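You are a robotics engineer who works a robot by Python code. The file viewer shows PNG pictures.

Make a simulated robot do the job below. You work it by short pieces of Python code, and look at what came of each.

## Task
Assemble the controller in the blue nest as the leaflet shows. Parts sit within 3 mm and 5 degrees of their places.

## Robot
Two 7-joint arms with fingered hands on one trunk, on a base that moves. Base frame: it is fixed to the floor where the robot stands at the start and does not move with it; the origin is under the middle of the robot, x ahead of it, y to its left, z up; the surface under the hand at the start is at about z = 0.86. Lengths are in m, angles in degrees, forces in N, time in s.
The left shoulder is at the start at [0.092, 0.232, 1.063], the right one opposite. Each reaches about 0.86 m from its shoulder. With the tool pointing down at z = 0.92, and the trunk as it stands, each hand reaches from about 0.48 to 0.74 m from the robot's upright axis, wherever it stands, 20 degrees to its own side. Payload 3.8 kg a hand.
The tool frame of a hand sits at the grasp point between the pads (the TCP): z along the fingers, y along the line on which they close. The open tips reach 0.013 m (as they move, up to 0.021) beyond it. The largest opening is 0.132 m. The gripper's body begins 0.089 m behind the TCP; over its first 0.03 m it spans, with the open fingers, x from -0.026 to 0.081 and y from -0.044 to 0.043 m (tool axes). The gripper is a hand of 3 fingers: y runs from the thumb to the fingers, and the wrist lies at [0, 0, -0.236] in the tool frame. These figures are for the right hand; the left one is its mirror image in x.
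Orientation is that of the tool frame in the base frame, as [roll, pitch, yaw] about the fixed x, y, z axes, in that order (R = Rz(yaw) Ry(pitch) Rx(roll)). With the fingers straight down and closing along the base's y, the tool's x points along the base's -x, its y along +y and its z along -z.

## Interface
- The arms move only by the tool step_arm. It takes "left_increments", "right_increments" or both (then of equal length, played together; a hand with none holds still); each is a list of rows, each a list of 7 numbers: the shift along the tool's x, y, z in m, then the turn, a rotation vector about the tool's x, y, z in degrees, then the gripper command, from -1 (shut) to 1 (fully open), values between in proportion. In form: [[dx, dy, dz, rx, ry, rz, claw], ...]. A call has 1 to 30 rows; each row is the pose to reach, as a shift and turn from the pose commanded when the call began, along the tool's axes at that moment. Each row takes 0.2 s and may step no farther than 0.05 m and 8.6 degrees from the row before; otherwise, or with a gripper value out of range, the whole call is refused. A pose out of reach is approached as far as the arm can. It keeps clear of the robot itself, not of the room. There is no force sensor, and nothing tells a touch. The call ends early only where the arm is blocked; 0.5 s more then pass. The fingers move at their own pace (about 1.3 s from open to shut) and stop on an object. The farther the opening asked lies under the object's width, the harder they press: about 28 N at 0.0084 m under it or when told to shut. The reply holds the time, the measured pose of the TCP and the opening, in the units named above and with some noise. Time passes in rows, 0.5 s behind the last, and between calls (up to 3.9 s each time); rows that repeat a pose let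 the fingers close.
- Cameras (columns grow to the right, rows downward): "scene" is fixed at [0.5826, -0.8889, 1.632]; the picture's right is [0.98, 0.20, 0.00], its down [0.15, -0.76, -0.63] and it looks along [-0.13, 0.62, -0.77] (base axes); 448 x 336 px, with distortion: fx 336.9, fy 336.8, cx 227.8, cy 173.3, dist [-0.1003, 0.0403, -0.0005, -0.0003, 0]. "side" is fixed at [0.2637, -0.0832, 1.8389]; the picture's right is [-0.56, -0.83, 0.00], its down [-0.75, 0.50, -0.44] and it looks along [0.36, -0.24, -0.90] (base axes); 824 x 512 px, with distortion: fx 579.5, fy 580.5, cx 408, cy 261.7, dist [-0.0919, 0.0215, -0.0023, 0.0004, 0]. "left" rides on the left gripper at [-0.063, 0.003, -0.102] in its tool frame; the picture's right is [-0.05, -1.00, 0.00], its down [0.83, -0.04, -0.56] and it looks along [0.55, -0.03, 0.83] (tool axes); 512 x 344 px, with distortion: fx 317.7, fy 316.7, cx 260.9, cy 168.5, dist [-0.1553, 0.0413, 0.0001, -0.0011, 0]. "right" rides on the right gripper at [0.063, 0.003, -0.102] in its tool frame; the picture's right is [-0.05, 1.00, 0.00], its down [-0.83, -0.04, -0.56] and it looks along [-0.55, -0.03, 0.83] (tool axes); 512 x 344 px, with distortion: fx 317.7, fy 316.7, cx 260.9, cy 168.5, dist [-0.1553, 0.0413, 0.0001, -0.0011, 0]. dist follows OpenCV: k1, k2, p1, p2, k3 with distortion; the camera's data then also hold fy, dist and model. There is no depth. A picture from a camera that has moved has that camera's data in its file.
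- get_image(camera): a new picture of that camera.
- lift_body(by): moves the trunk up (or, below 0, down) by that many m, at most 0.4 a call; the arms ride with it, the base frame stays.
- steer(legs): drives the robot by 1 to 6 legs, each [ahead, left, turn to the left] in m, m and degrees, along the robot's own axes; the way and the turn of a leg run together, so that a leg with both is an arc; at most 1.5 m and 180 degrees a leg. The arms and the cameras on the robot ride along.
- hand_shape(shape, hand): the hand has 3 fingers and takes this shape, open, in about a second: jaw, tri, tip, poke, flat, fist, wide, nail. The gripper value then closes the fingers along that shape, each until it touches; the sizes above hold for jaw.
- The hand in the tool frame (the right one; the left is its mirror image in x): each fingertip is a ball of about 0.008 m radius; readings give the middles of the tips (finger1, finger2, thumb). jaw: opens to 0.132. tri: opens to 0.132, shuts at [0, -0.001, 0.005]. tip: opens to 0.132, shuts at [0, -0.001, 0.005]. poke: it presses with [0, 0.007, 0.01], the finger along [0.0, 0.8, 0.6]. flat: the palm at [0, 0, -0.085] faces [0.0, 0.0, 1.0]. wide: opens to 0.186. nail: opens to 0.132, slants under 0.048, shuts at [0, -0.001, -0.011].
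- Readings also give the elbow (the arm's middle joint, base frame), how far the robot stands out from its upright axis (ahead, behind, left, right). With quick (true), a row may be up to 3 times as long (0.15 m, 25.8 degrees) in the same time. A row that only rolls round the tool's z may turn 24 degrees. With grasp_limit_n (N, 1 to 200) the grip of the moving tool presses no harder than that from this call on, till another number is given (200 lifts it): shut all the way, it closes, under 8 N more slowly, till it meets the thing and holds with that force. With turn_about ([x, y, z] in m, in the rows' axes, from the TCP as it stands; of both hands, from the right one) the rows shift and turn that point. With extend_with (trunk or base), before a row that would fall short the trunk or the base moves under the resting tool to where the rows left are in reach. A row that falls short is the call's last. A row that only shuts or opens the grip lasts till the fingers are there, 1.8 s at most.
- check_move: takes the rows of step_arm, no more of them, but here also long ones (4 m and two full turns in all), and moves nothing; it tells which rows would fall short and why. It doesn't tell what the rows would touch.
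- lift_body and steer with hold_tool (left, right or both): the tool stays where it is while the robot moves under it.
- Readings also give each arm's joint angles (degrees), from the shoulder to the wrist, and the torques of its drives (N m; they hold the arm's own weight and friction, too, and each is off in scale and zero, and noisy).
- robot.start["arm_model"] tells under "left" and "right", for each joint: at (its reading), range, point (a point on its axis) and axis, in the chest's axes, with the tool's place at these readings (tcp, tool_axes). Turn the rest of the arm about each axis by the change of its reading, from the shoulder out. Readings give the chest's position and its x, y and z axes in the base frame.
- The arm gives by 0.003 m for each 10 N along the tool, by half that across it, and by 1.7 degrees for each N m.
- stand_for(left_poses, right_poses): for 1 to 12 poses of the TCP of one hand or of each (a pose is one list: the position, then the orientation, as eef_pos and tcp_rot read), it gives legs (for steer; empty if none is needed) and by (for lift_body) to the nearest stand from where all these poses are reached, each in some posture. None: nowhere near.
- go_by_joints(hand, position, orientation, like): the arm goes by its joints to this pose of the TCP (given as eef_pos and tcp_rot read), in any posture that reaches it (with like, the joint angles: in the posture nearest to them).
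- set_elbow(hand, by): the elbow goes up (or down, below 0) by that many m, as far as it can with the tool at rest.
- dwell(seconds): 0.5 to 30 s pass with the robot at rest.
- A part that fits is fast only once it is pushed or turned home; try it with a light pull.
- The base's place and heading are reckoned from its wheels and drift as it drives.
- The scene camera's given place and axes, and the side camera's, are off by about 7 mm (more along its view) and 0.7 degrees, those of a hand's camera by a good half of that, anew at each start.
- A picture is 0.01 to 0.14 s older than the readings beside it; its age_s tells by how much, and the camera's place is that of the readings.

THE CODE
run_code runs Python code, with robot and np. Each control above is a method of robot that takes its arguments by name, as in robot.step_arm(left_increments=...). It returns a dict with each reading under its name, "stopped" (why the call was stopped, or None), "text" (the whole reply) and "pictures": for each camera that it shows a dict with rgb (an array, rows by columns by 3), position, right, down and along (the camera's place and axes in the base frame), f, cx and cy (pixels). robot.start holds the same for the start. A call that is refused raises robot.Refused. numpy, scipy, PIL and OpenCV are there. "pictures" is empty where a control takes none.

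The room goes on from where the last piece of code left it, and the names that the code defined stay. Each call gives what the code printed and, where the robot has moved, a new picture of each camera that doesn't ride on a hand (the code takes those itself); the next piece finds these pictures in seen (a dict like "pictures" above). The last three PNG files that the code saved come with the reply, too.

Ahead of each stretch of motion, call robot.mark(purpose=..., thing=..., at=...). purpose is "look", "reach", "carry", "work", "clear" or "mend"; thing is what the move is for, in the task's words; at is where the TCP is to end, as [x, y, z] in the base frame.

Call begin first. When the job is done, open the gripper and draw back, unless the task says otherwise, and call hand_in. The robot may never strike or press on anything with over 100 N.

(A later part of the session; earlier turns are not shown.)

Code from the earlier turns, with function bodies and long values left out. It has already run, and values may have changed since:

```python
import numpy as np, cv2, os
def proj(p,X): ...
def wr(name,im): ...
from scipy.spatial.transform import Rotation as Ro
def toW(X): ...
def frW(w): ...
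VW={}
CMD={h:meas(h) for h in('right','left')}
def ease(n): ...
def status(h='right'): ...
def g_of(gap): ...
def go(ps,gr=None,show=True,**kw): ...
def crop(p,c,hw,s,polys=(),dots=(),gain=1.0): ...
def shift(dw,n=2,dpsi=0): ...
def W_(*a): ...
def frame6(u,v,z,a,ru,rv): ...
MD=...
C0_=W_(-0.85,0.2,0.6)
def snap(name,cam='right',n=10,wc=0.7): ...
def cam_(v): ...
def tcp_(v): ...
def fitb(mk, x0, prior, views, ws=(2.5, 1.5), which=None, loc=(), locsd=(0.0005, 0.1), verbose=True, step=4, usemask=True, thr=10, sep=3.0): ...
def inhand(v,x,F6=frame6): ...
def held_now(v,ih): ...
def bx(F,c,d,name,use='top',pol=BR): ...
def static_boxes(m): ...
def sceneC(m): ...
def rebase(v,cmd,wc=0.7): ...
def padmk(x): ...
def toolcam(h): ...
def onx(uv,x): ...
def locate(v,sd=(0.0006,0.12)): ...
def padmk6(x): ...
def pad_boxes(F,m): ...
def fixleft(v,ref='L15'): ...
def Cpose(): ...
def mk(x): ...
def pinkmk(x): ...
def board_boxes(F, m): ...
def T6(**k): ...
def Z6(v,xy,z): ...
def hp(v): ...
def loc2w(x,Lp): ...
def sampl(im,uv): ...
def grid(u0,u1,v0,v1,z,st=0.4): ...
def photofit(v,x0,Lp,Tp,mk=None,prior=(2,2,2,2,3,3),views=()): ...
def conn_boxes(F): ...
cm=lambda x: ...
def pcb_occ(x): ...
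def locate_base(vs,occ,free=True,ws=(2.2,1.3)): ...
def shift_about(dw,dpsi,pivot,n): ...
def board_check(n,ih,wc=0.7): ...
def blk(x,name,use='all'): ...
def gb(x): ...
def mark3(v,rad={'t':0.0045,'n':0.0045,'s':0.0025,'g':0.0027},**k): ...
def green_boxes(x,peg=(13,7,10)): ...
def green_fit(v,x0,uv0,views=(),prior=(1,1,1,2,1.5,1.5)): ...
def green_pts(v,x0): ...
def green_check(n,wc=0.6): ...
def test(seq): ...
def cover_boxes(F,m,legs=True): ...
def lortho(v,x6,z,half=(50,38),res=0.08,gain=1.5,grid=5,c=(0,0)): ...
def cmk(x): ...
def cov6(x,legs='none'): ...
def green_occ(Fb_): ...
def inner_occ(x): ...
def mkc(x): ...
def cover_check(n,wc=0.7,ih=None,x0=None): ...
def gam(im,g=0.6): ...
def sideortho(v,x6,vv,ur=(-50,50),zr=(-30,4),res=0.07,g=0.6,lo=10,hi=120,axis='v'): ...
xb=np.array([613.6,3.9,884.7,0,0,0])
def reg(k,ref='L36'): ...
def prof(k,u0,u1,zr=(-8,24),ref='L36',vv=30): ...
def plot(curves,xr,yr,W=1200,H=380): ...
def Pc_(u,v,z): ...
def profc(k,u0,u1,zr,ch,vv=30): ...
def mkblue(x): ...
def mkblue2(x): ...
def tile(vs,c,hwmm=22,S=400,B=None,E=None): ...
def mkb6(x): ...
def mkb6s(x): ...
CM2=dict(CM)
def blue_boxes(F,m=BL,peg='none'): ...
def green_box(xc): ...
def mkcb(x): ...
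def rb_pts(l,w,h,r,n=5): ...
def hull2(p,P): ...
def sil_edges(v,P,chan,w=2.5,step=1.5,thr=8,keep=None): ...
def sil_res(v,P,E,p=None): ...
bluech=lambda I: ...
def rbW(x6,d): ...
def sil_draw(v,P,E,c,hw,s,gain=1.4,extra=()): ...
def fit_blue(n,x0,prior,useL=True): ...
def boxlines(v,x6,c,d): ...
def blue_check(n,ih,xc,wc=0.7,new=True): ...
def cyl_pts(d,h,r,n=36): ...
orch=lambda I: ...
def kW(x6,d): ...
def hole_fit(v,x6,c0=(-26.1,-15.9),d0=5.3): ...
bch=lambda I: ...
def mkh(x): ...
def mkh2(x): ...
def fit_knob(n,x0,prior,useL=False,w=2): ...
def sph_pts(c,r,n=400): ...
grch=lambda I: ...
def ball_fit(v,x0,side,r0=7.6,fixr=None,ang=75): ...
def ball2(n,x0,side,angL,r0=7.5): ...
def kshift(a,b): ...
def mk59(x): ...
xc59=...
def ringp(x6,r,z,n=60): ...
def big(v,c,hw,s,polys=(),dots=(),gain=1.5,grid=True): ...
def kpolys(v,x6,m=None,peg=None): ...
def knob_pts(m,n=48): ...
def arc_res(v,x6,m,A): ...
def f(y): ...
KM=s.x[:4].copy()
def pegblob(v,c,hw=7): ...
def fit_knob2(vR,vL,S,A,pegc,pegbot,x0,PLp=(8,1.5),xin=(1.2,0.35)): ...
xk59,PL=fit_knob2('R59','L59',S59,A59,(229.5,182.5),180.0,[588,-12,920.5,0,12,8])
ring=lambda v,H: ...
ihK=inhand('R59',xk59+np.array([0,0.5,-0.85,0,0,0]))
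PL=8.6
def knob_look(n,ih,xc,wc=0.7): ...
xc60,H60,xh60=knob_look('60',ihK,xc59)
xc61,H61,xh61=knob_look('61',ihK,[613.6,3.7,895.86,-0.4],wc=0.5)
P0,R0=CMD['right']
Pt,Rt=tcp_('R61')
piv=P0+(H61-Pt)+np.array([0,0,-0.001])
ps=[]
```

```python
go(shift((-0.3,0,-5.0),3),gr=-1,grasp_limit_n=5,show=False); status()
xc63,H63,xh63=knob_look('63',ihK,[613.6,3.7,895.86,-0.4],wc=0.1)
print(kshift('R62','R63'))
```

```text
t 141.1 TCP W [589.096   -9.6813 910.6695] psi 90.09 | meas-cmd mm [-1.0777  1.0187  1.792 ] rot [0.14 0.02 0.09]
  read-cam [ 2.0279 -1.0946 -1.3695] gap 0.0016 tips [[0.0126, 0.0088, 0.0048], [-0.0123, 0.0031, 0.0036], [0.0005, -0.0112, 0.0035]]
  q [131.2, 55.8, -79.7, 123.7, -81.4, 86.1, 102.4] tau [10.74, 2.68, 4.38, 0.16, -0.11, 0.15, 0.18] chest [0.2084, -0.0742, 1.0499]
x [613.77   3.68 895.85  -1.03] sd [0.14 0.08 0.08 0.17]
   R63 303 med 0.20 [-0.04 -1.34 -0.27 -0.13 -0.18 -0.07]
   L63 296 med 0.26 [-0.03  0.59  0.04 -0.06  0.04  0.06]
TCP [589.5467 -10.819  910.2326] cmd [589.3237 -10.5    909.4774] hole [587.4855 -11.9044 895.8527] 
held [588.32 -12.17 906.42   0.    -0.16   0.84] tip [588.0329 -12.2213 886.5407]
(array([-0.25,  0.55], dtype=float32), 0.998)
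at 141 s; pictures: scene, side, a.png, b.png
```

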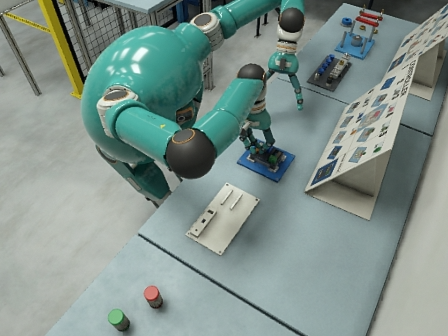

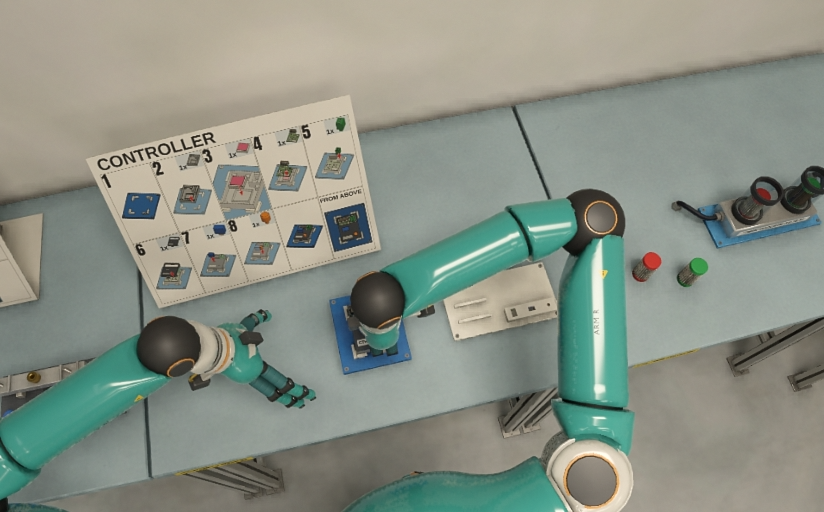

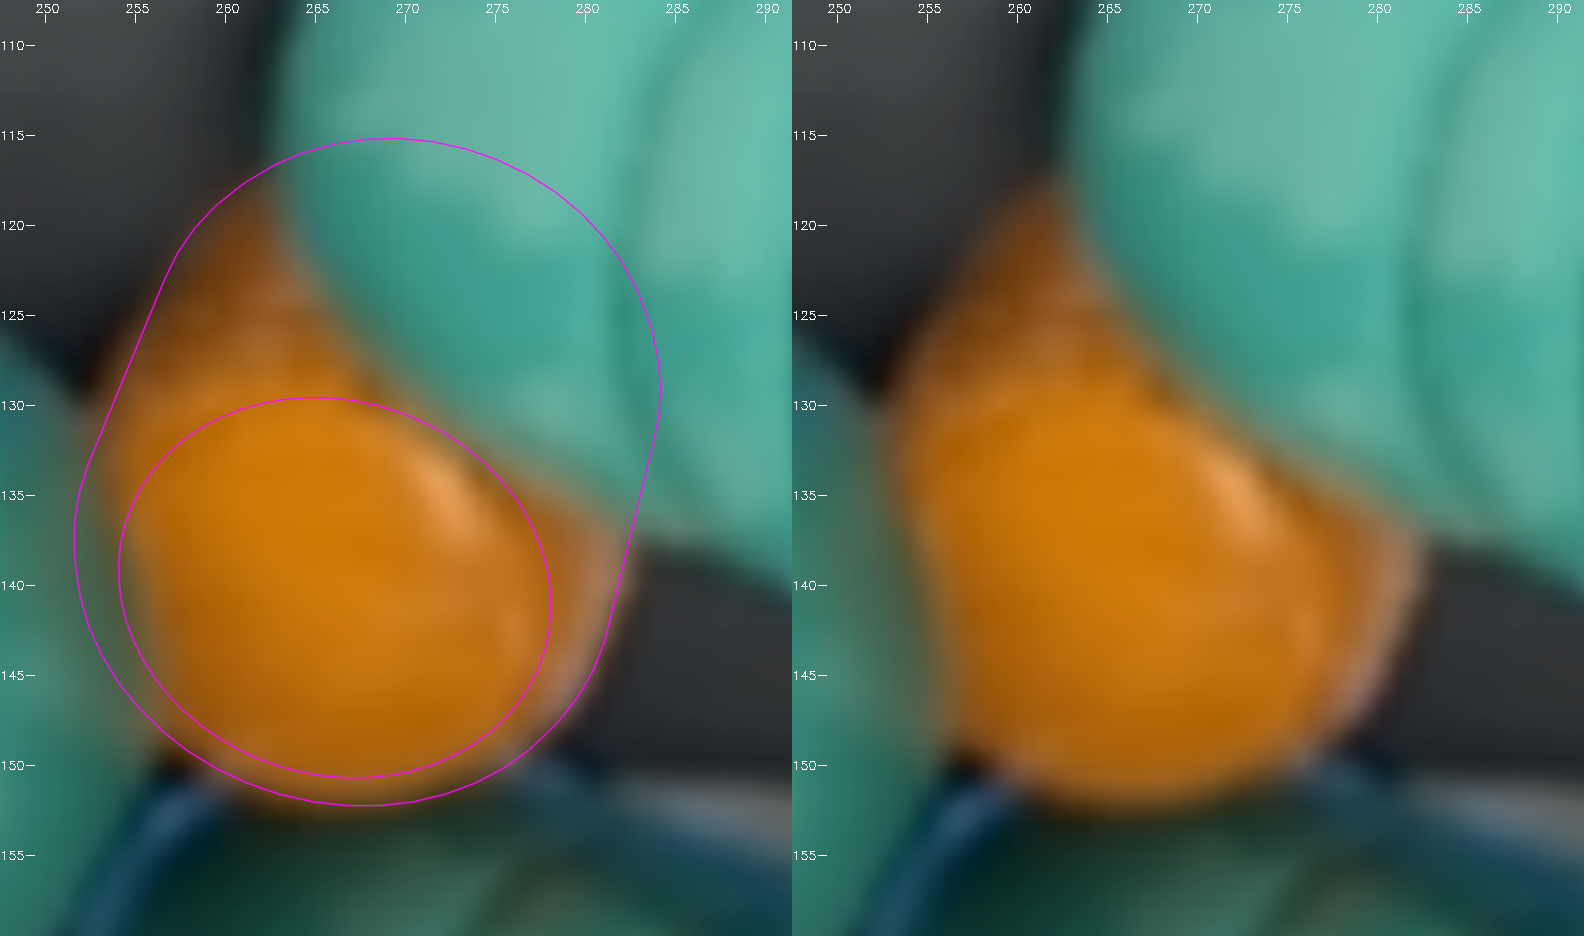

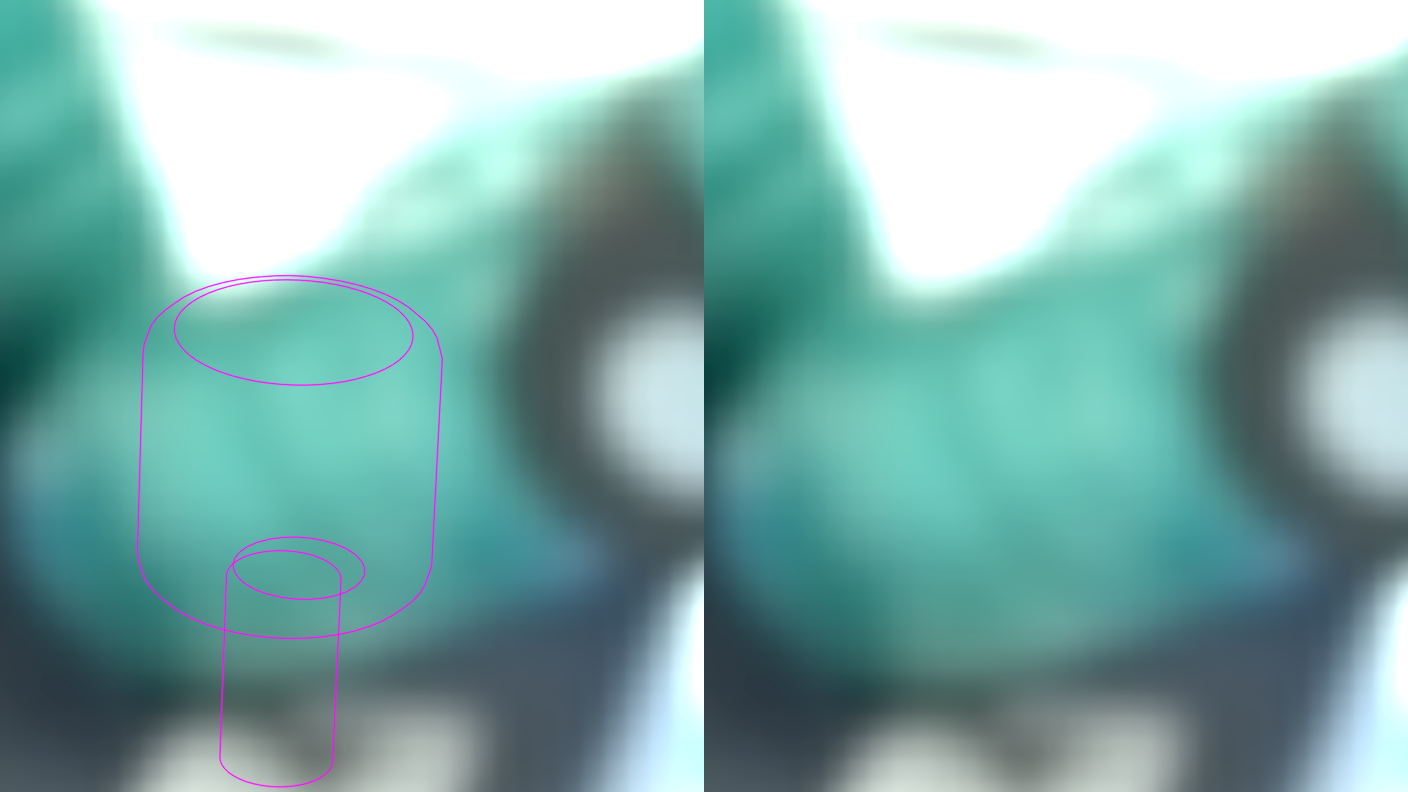

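```python
snap('S63','side',n=40); snap('C63','scene',n=30)
wr('a.png',crop(VW['S63'],(285,243),(100,48),8,gain=1.3))
wr('b.png',crop(VW['S63'],(255,175),(130,65),6,gain=1.3))
```

```text
at 141 s; pictures: a.png, b.png
```

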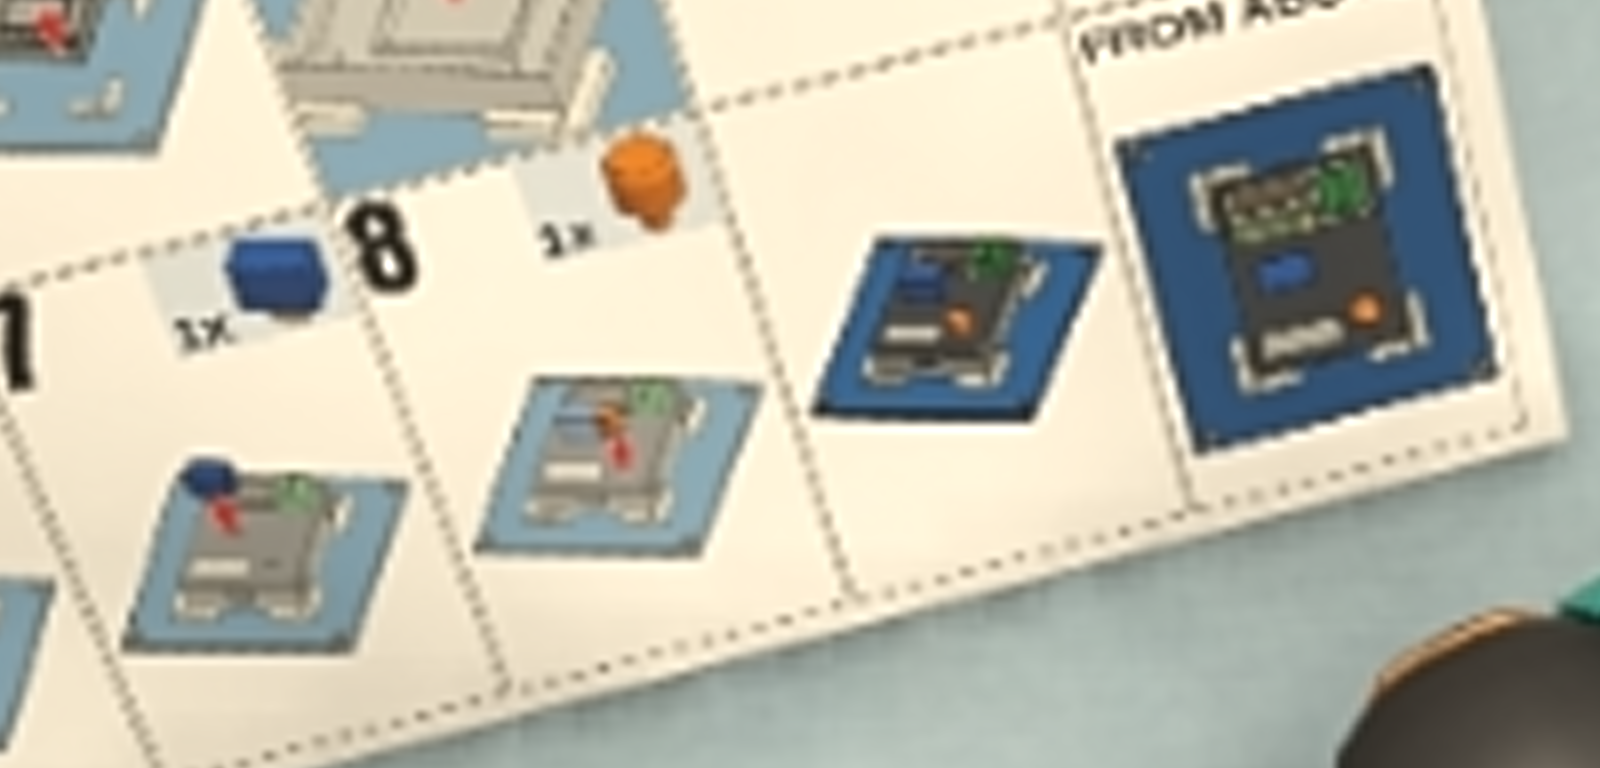

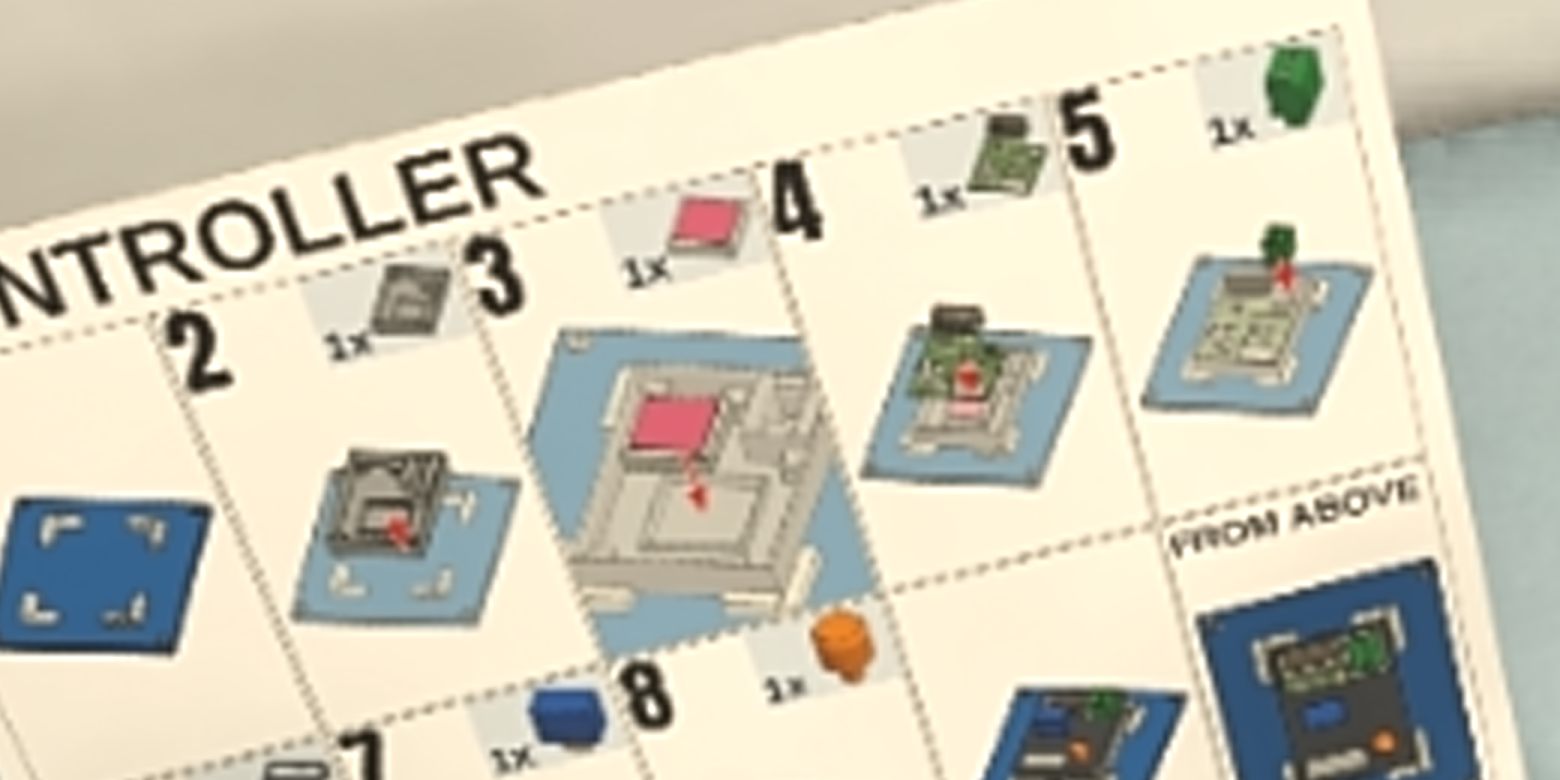

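```python
go(shift((0,0,-3.6),2),gr=-1,grasp_limit_n=6,show=False); status()
xc64,H64,xh64=knob_look('64',ihK,[613.6,3.7,895.86,-0.4],wc=0.0)
print(kshift('R63','R64'))
wr('b.png',gam(crop(VW['L64'],proj(cam_('L64'),W_(587,-12,905)),(40,32),14,gain=1.8),0.8)[::-1,::-1])
wr('c.png',crop(VW['R64'],(262,125),(100,85),6.5,gain=1.6))
```

```text
t 141.8 TCP W [589.6505 -10.4103 909.1372] psi 90.00 | meas-cmd mm [-0.5232  0.2897  3.8598] rot [ 0.27 -0.04  0.  ]
  read-cam [ 0.7624 -0.7456  0.0628] gap 0.002 tips [[0.0117, 0.0093, 0.0041], [-0.0123, 0.0031, 0.0036], [0.0, -0.01, 0.0039]]
  q [131.1, 55.7, -79.7, 123.8, -81.6, 86.1, 102.6] tau [9.5, 1.16, 3.29, 0.38, 0.04, -0.19, 0.17] chest [0.2081, -0.0742, 1.0497]
x [613.47   3.55 895.82  -1.09] sd [0.14 0.08 0.09 0.18]
   R64 305 med 0.19 [ 0.94 -0.35 -0.32 -0.01 -0.15 -0.05]
   L64 296 med 0.31 [-0.25  0.28 -0.17 -0.   -0.03  0.04]
TCP [588.9936 -10.8222 909.1141] cmd [589.3237 -10.5    905.8774] hole [587.1673 -11.997  895.8238] 
held [587.77 -12.17 905.3   -0.11  -0.14   0.83] tip [587.4789 -12.2124 885.4215]
(array([0.17, 1.23], dtype=float32), 0.986)
at 142 s; pictures: scene, side, a.png, b.png, c.png
```

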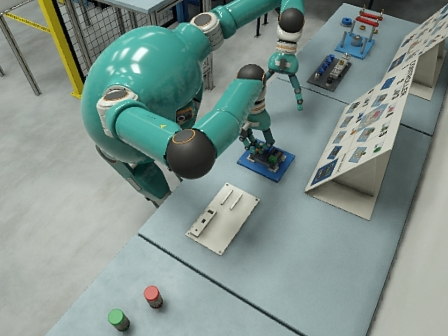

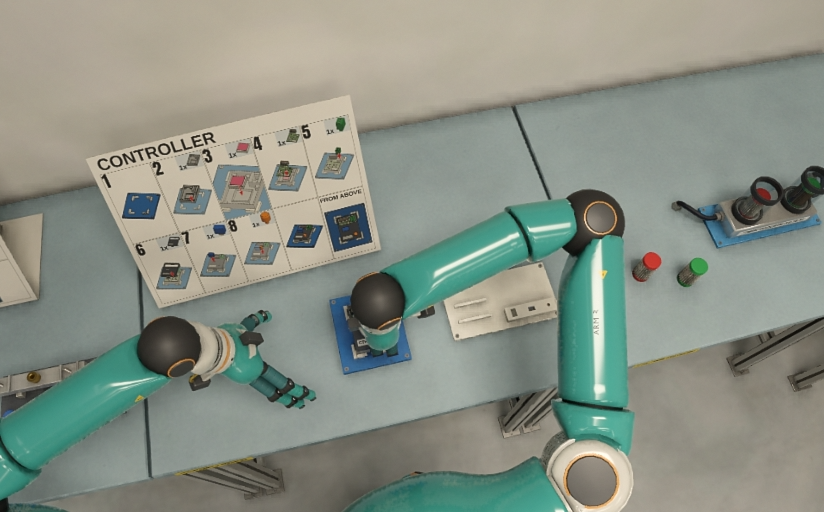

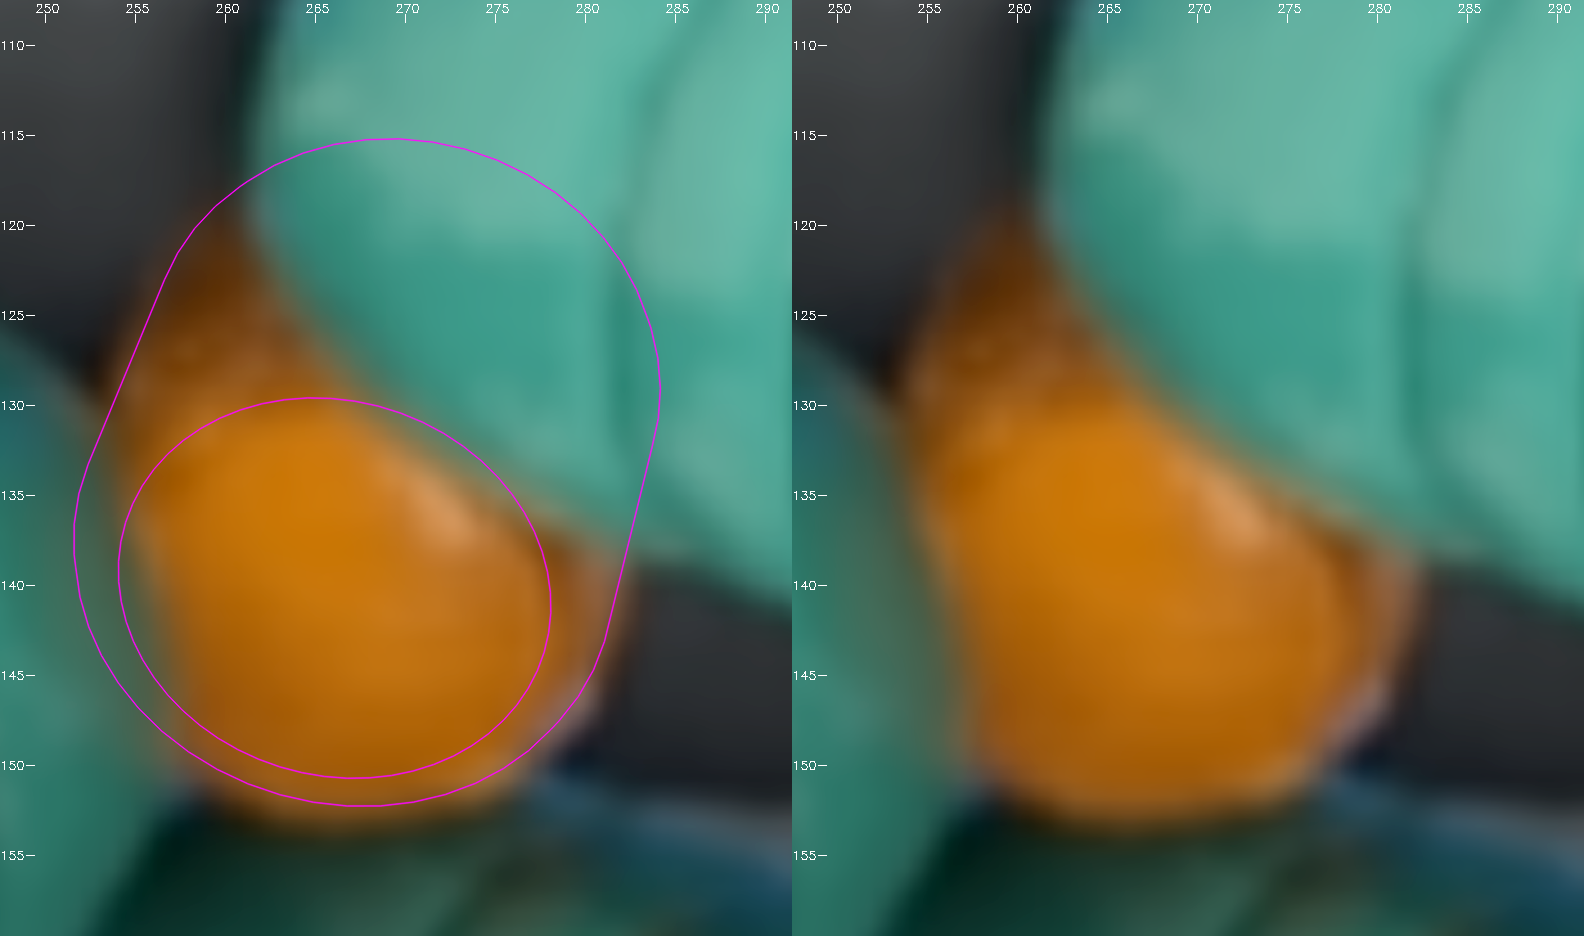

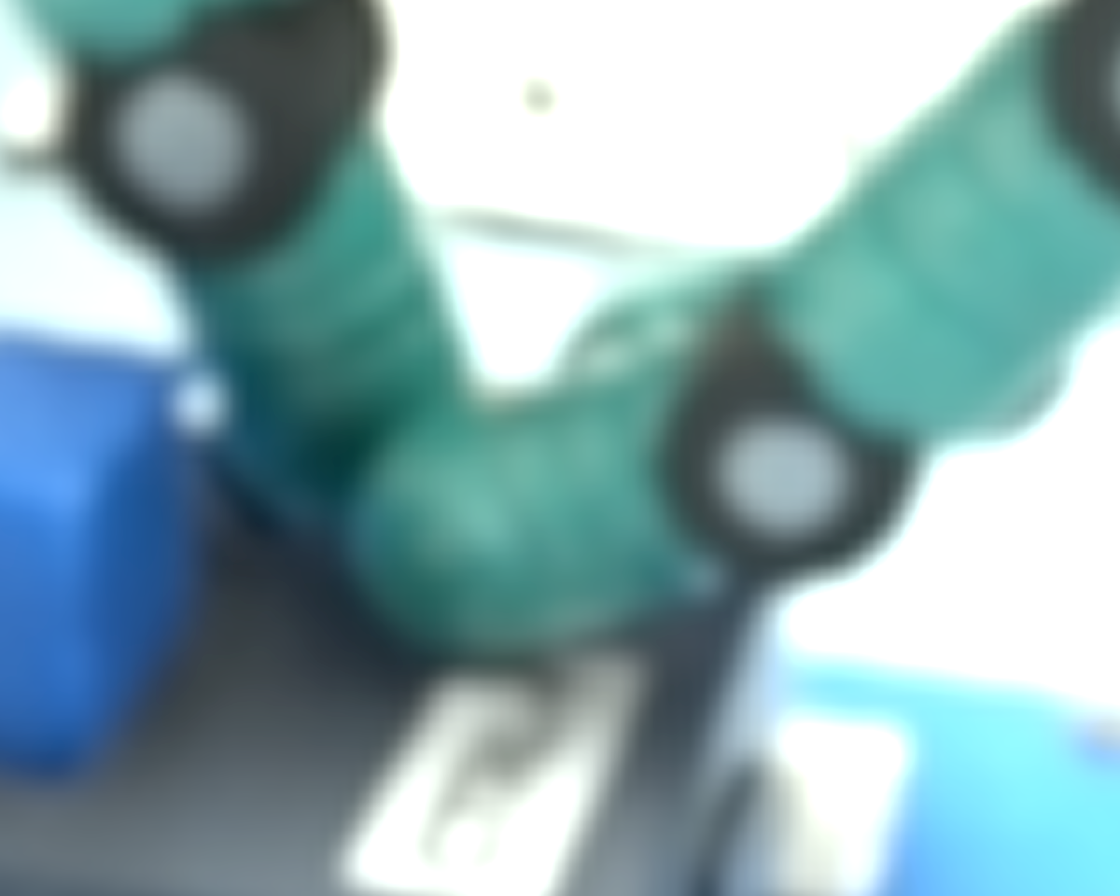

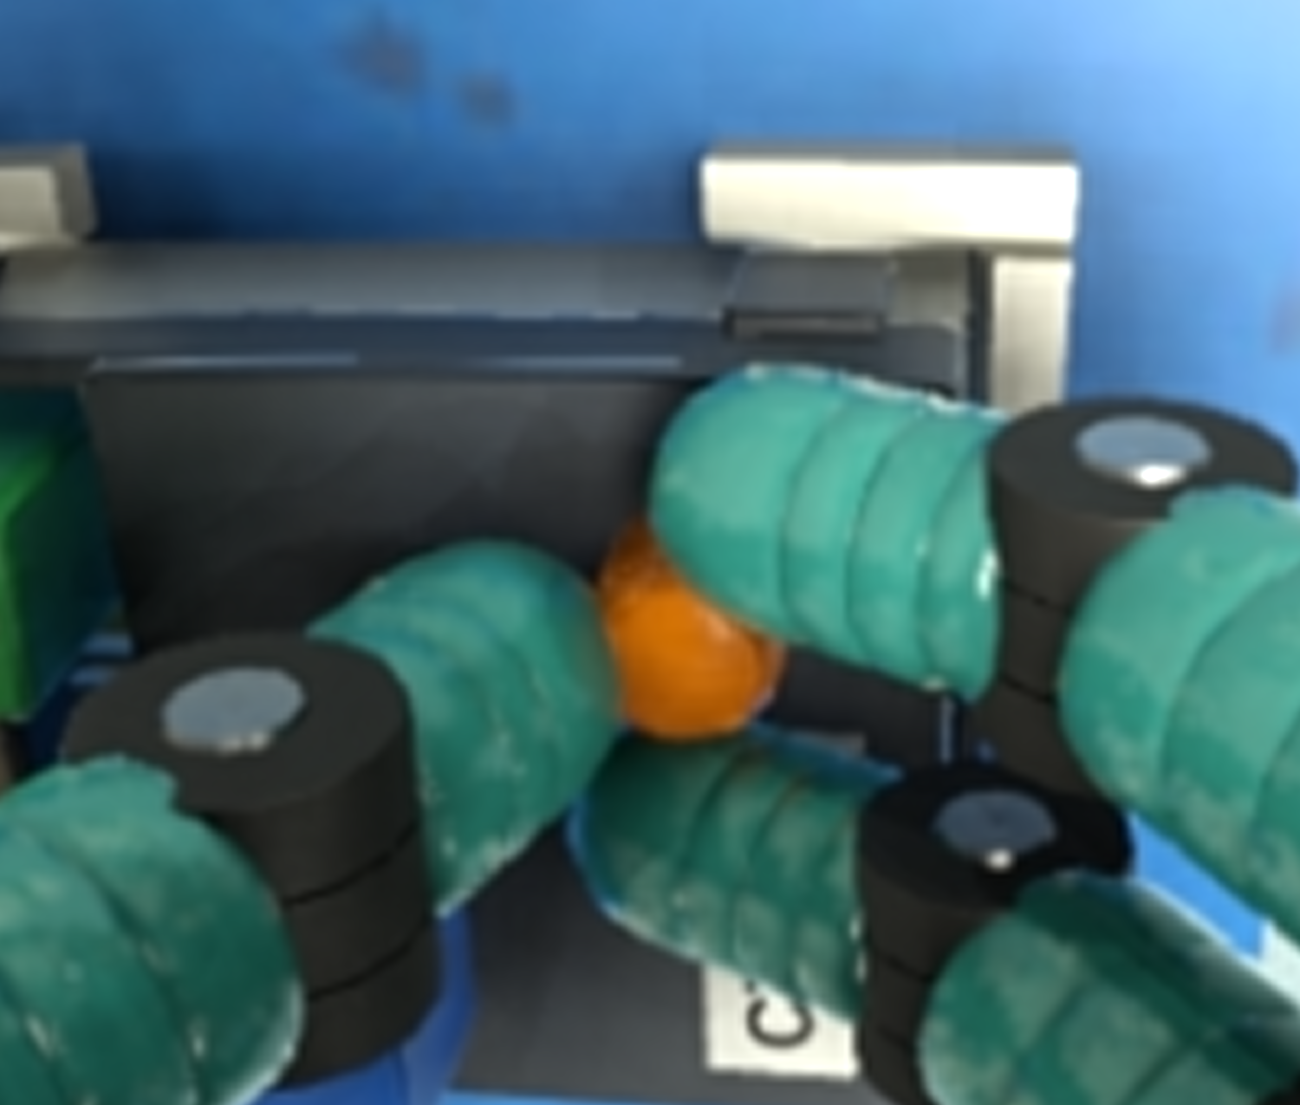

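```python
go(shift((0,0,6.3),3),gr=-1,grasp_limit_n=6,show=False); status()
snap('R65',n=30,wc=0.5); snap('L65','left',n=30); fixleft('L65')
print(kshift('R63','R65'))
def mk65(x): return static_boxes(MD)+cover_boxes(frame6(*x[:6]),CM2)+[bx(frame6(*x[:6]),(26.6,-17.1,-1),(20,15,21),'green','none',None),bx(frame6(*x[:6]),(-1.2,9.8,9.6),(13.7,21.6,19.2),'blue','none',None)]
for n in('63','65'):
    x,E,B=fitb(mk65,[613.6,3.7,896,-0.6,0,0],[0.5,0.5,1,0.5,1,1],['R'+n,'L'+n],ws=(3,2,1.3),loc=('R'+n,'L'+n),locsd=(0.0006,0.12),step=2,sep=2.0); print('TCP',toW(tcp_('R'+n)[0])*1000)
wr('a.png',np.hstack([big(k,(270,134),(22,26),18) for k in('R63','R65')]))
wr('b.png',np.vstack([sideortho(k,xb,30,zr=(-20,14),res=0.085,hi=150) for k in('L54','L63','L65')]))
wr('c.png',np.vstack([plot([(k,*profc(k,a,b,(-22,16),(1,0,0))) for k in('L54','L63','L65')],(-22,16),(0,120)) for a,b in[(-23,-12),(10,21)]]))
```

```text
t 143.0 TCP W [589.7191  -9.9412 910.3304] psi 90.06 | meas-cmd mm [-0.4546  0.7588 -1.247 ] rot [0.11 0.04 0.06]
  read-cam [ 0.3279 -0.8196  0.5696] gap 0.0016 tips [[0.0124, 0.0095, 0.0051], [-0.0115, 0.0036, 0.0057], [0.0, -0.01, 0.0039]]
  q [131.3, 55.8, -79.4, 123.7, -81.1, 86.4, 102.4] tau [12.74, 3.15, 5.33, 0.2, 0.02, 0.18, 0.16] chest [0.2088, -0.0743, 1.0495]
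(array([ 1.43, -0.18], dtype=float32), 0.989)
x [613.79   3.64 896.15  -0.42  -0.64   0.75] sd [0.22 0.1  0.22 0.3  0.42 0.34]
   R63 297 med 0.17 [ 0.15 -0.22 -0.02 -0.07 -0.04 -0.04]
   L63 303 med 0.32 [-0.2  -0.01 -0.2  -0.    0.03  0.04]
TCP [589.4919 -10.8822 910.1924]
x [613.62   3.79 896.48   0.35   0.45   1.18] sd [0.24 0.12 0.27 0.25 0.57 0.39]
   R65 303 med 0.21 [ 0.3  -0.35 -0.67 -0.09 -0.14 -0.01]
   L65 302 med 0.35 [ 0.09  0.08 -0.04 -0.    0.03  0.06]
TCP [589.4151 -10.73   911.6971]
at 143 s; pictures: scene, side, a.png, b.png, c.png
```

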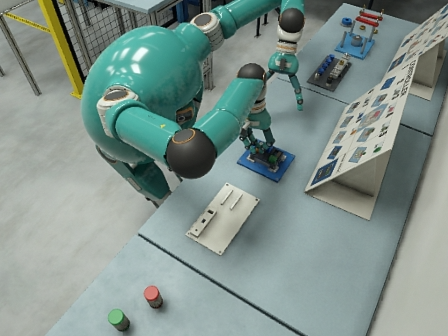

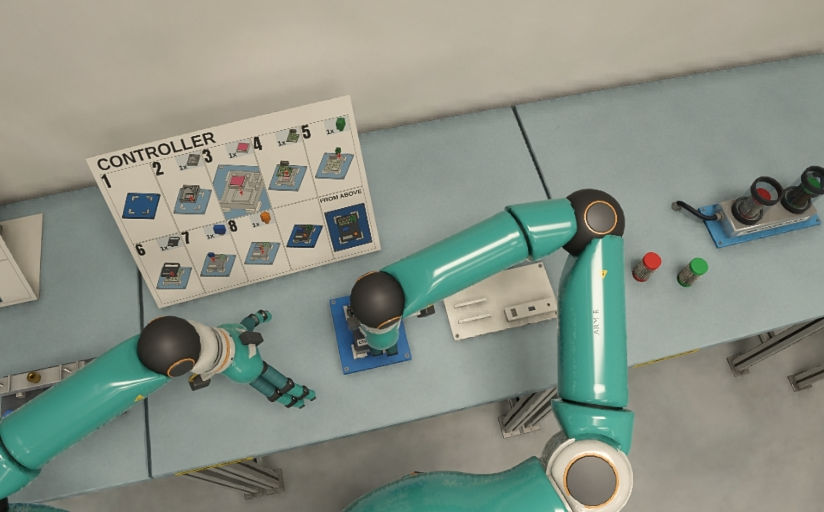

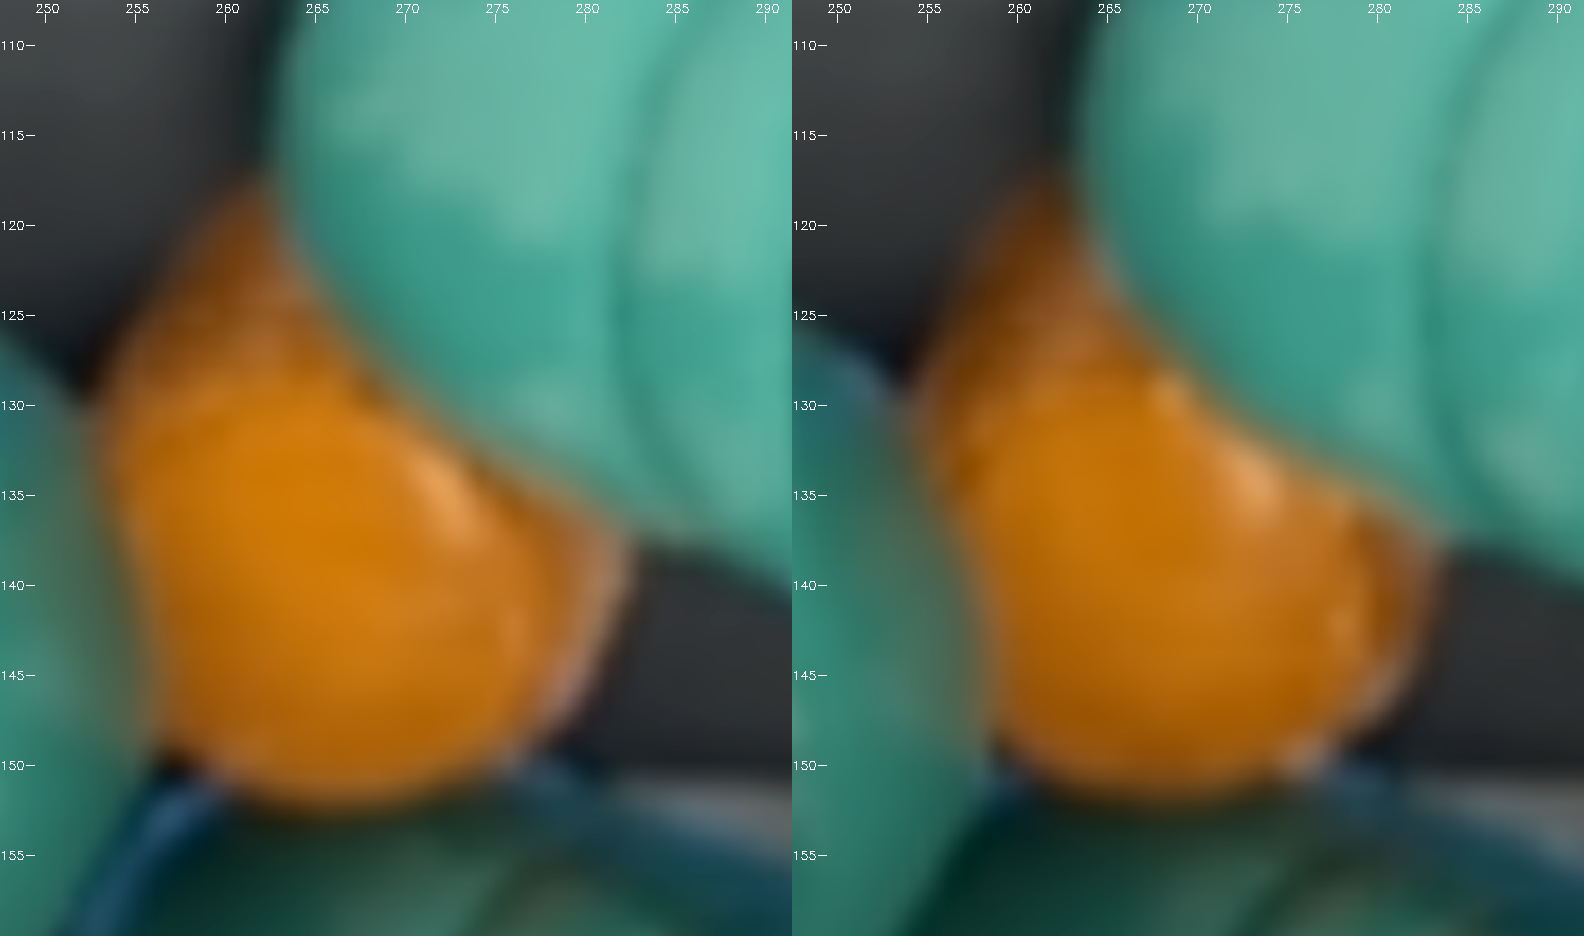

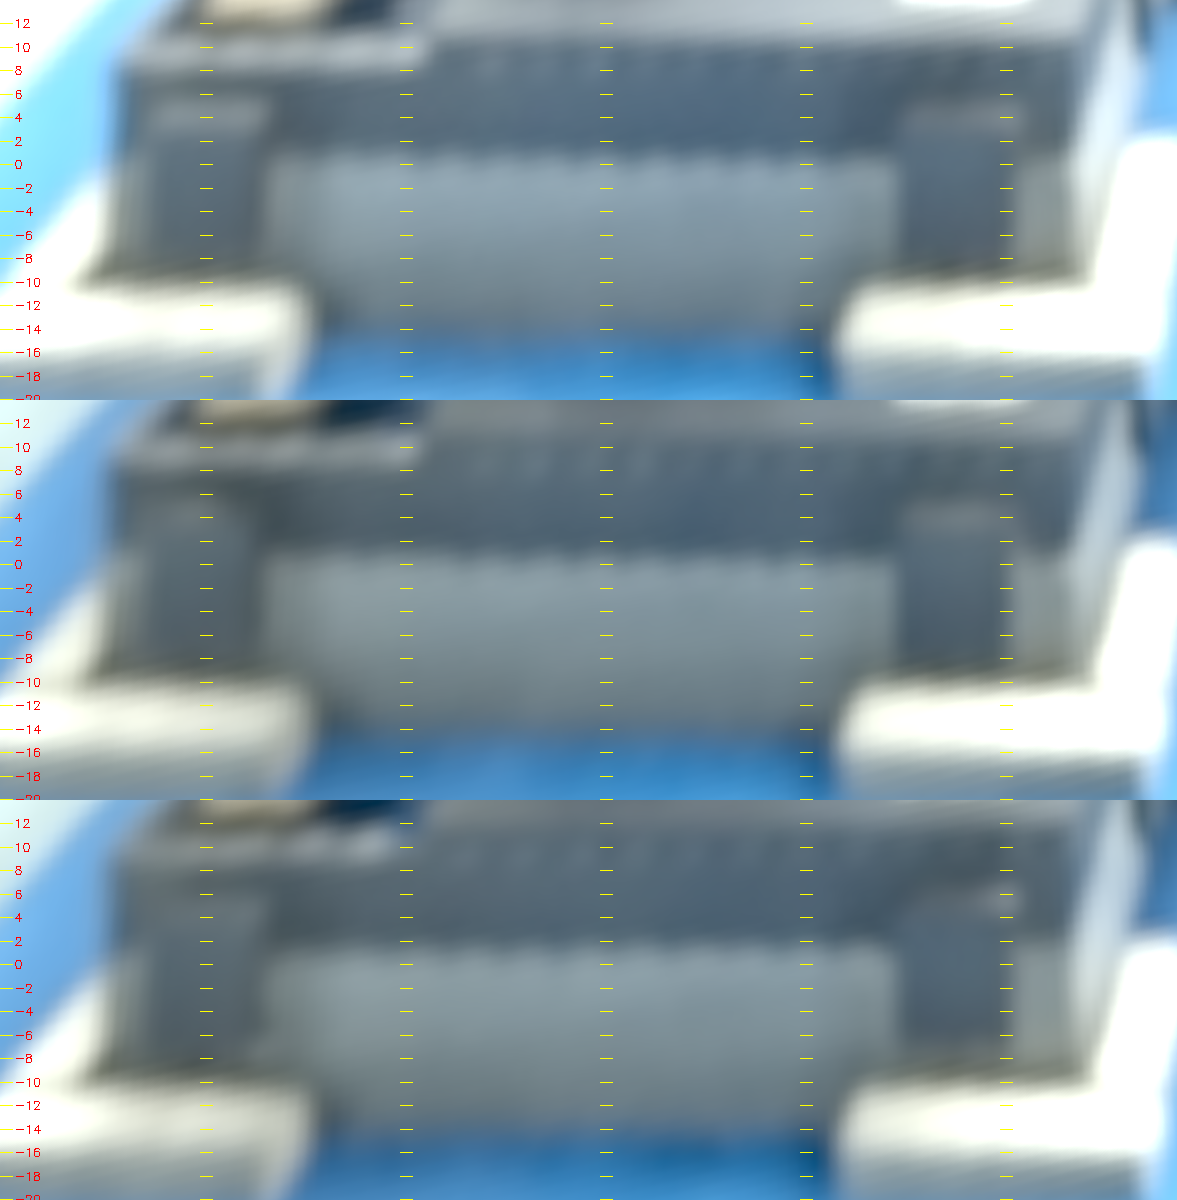

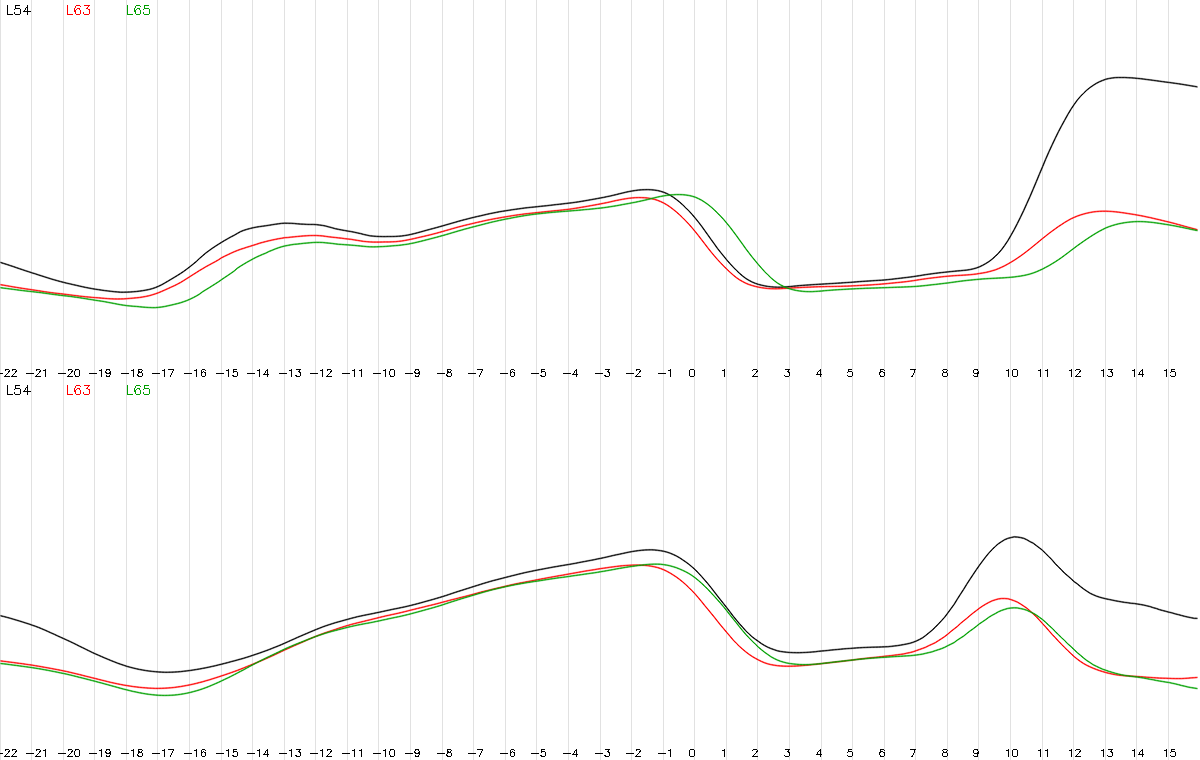

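```python
robot.mark(purpose='clear',thing='orange knob',at=W_(572,-12.1,923).tolist())
P0,R0=CMD['right']; w0=toW(P0+C0_)*1000; print(w0)
pts=[(w0[0],w0[1],910.6),(w0[0],w0[1],909.9),(w0[0],w0[1],909.9),(w0[0],w0[1],910.3),(w0[0],-10.7,913),(w0[0]-0.5,-11.1,917.5),(587,-11.6,922),(582,-12,924),(576,-12.1,924),(572,-12.1,923)]
gr=[-1,-1,g_of(0.010),g_of(0.016)]+[g_of(0.016)]*6
go([(Pc_(*p),R0) for p in pts],gr=gr,show=False); status()
snap('R66',n=30); snap('L66','left',n=30); fixleft('L66')
xc66,E,B=fitb(mk59,[613.6,3.7,895.86,-0.4],[0.5,0.5,0.1,0.5],['R66','L66'],ws=(3,2,1.3),loc=('R66','L66'),locsd=(0.0006,0.12),step=2,sep=2.0)
H66=loc2w(np.r_[xc66,0,0],np.array([[-26.0,-16.05,0]]))[0]; xs=np.r_[toW(H66)*1000+[0,0,KM[1]],0,0,0]; print(xs,'TCP',toW(tcp_('R66')[0])*1000)
c=proj(cam_('R66'),W_(*xs[:3]))
wr('a.png',np.hstack([big('R66',c+[0,-6],(24,28),16,polys=kpolys('R66',xs)),big('R66',c+[0,-6],(24,28),16)]))
c=proj(cam_('L66'),W_(587,-12,905))
wr('b.png',np.hstack([gam(crop(VW['L66'],c,(18,20),20,gain=1.6,polys=pl),0.8)[::-1,::-1] for pl in(kpolys('L66',xs),[])]))
wr('c.png',crop(VW['R66'],(240,125),(130,100),5,gain=1.5))
```

```text
[589.3237 -10.5    912.1774]
t 146.2 TCP W [572.0888 -11.9533 923.7636] psi 90.11 | meas-cmd mm [-0.7612  0.3467  1.3636] rot [0.23 0.04 0.11]
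  read-cam [ 1.7449 -1.4964  0.8364] gap 0.0163 tips [[0.0122, 0.016, 0.0053], [-0.0119, 0.0157, 0.0046], [-0.0002, -0.0175, 0.0046]]
  q [132.8, 56.1, -77.8, 126.2, -78.9, 87.3, 105.1] tau [11.39, 2.47, 5.3, -0.32, -0.01, 0.18, 0.12] chest [0.2087, -0.0743, 1.0496]
x [613.4    3.52 895.76  -1.25] sd [0.1  0.12 0.1  0.21]
   R66 336 med 0.21 [ 0.05 -0.59 -0.99 -0.14 -0.1  -0.06]
   L66 327 med 0.30 [-0.08 -0.26  0.22 -0.05  0.01  0.08]
[587.0513 -11.9533 907.0467   0.       0.       0.    ] TCP [572.0478 -12.8611 923.8807]
at 146 s; pictures: scene, side, a.png, b.png, c.png
```

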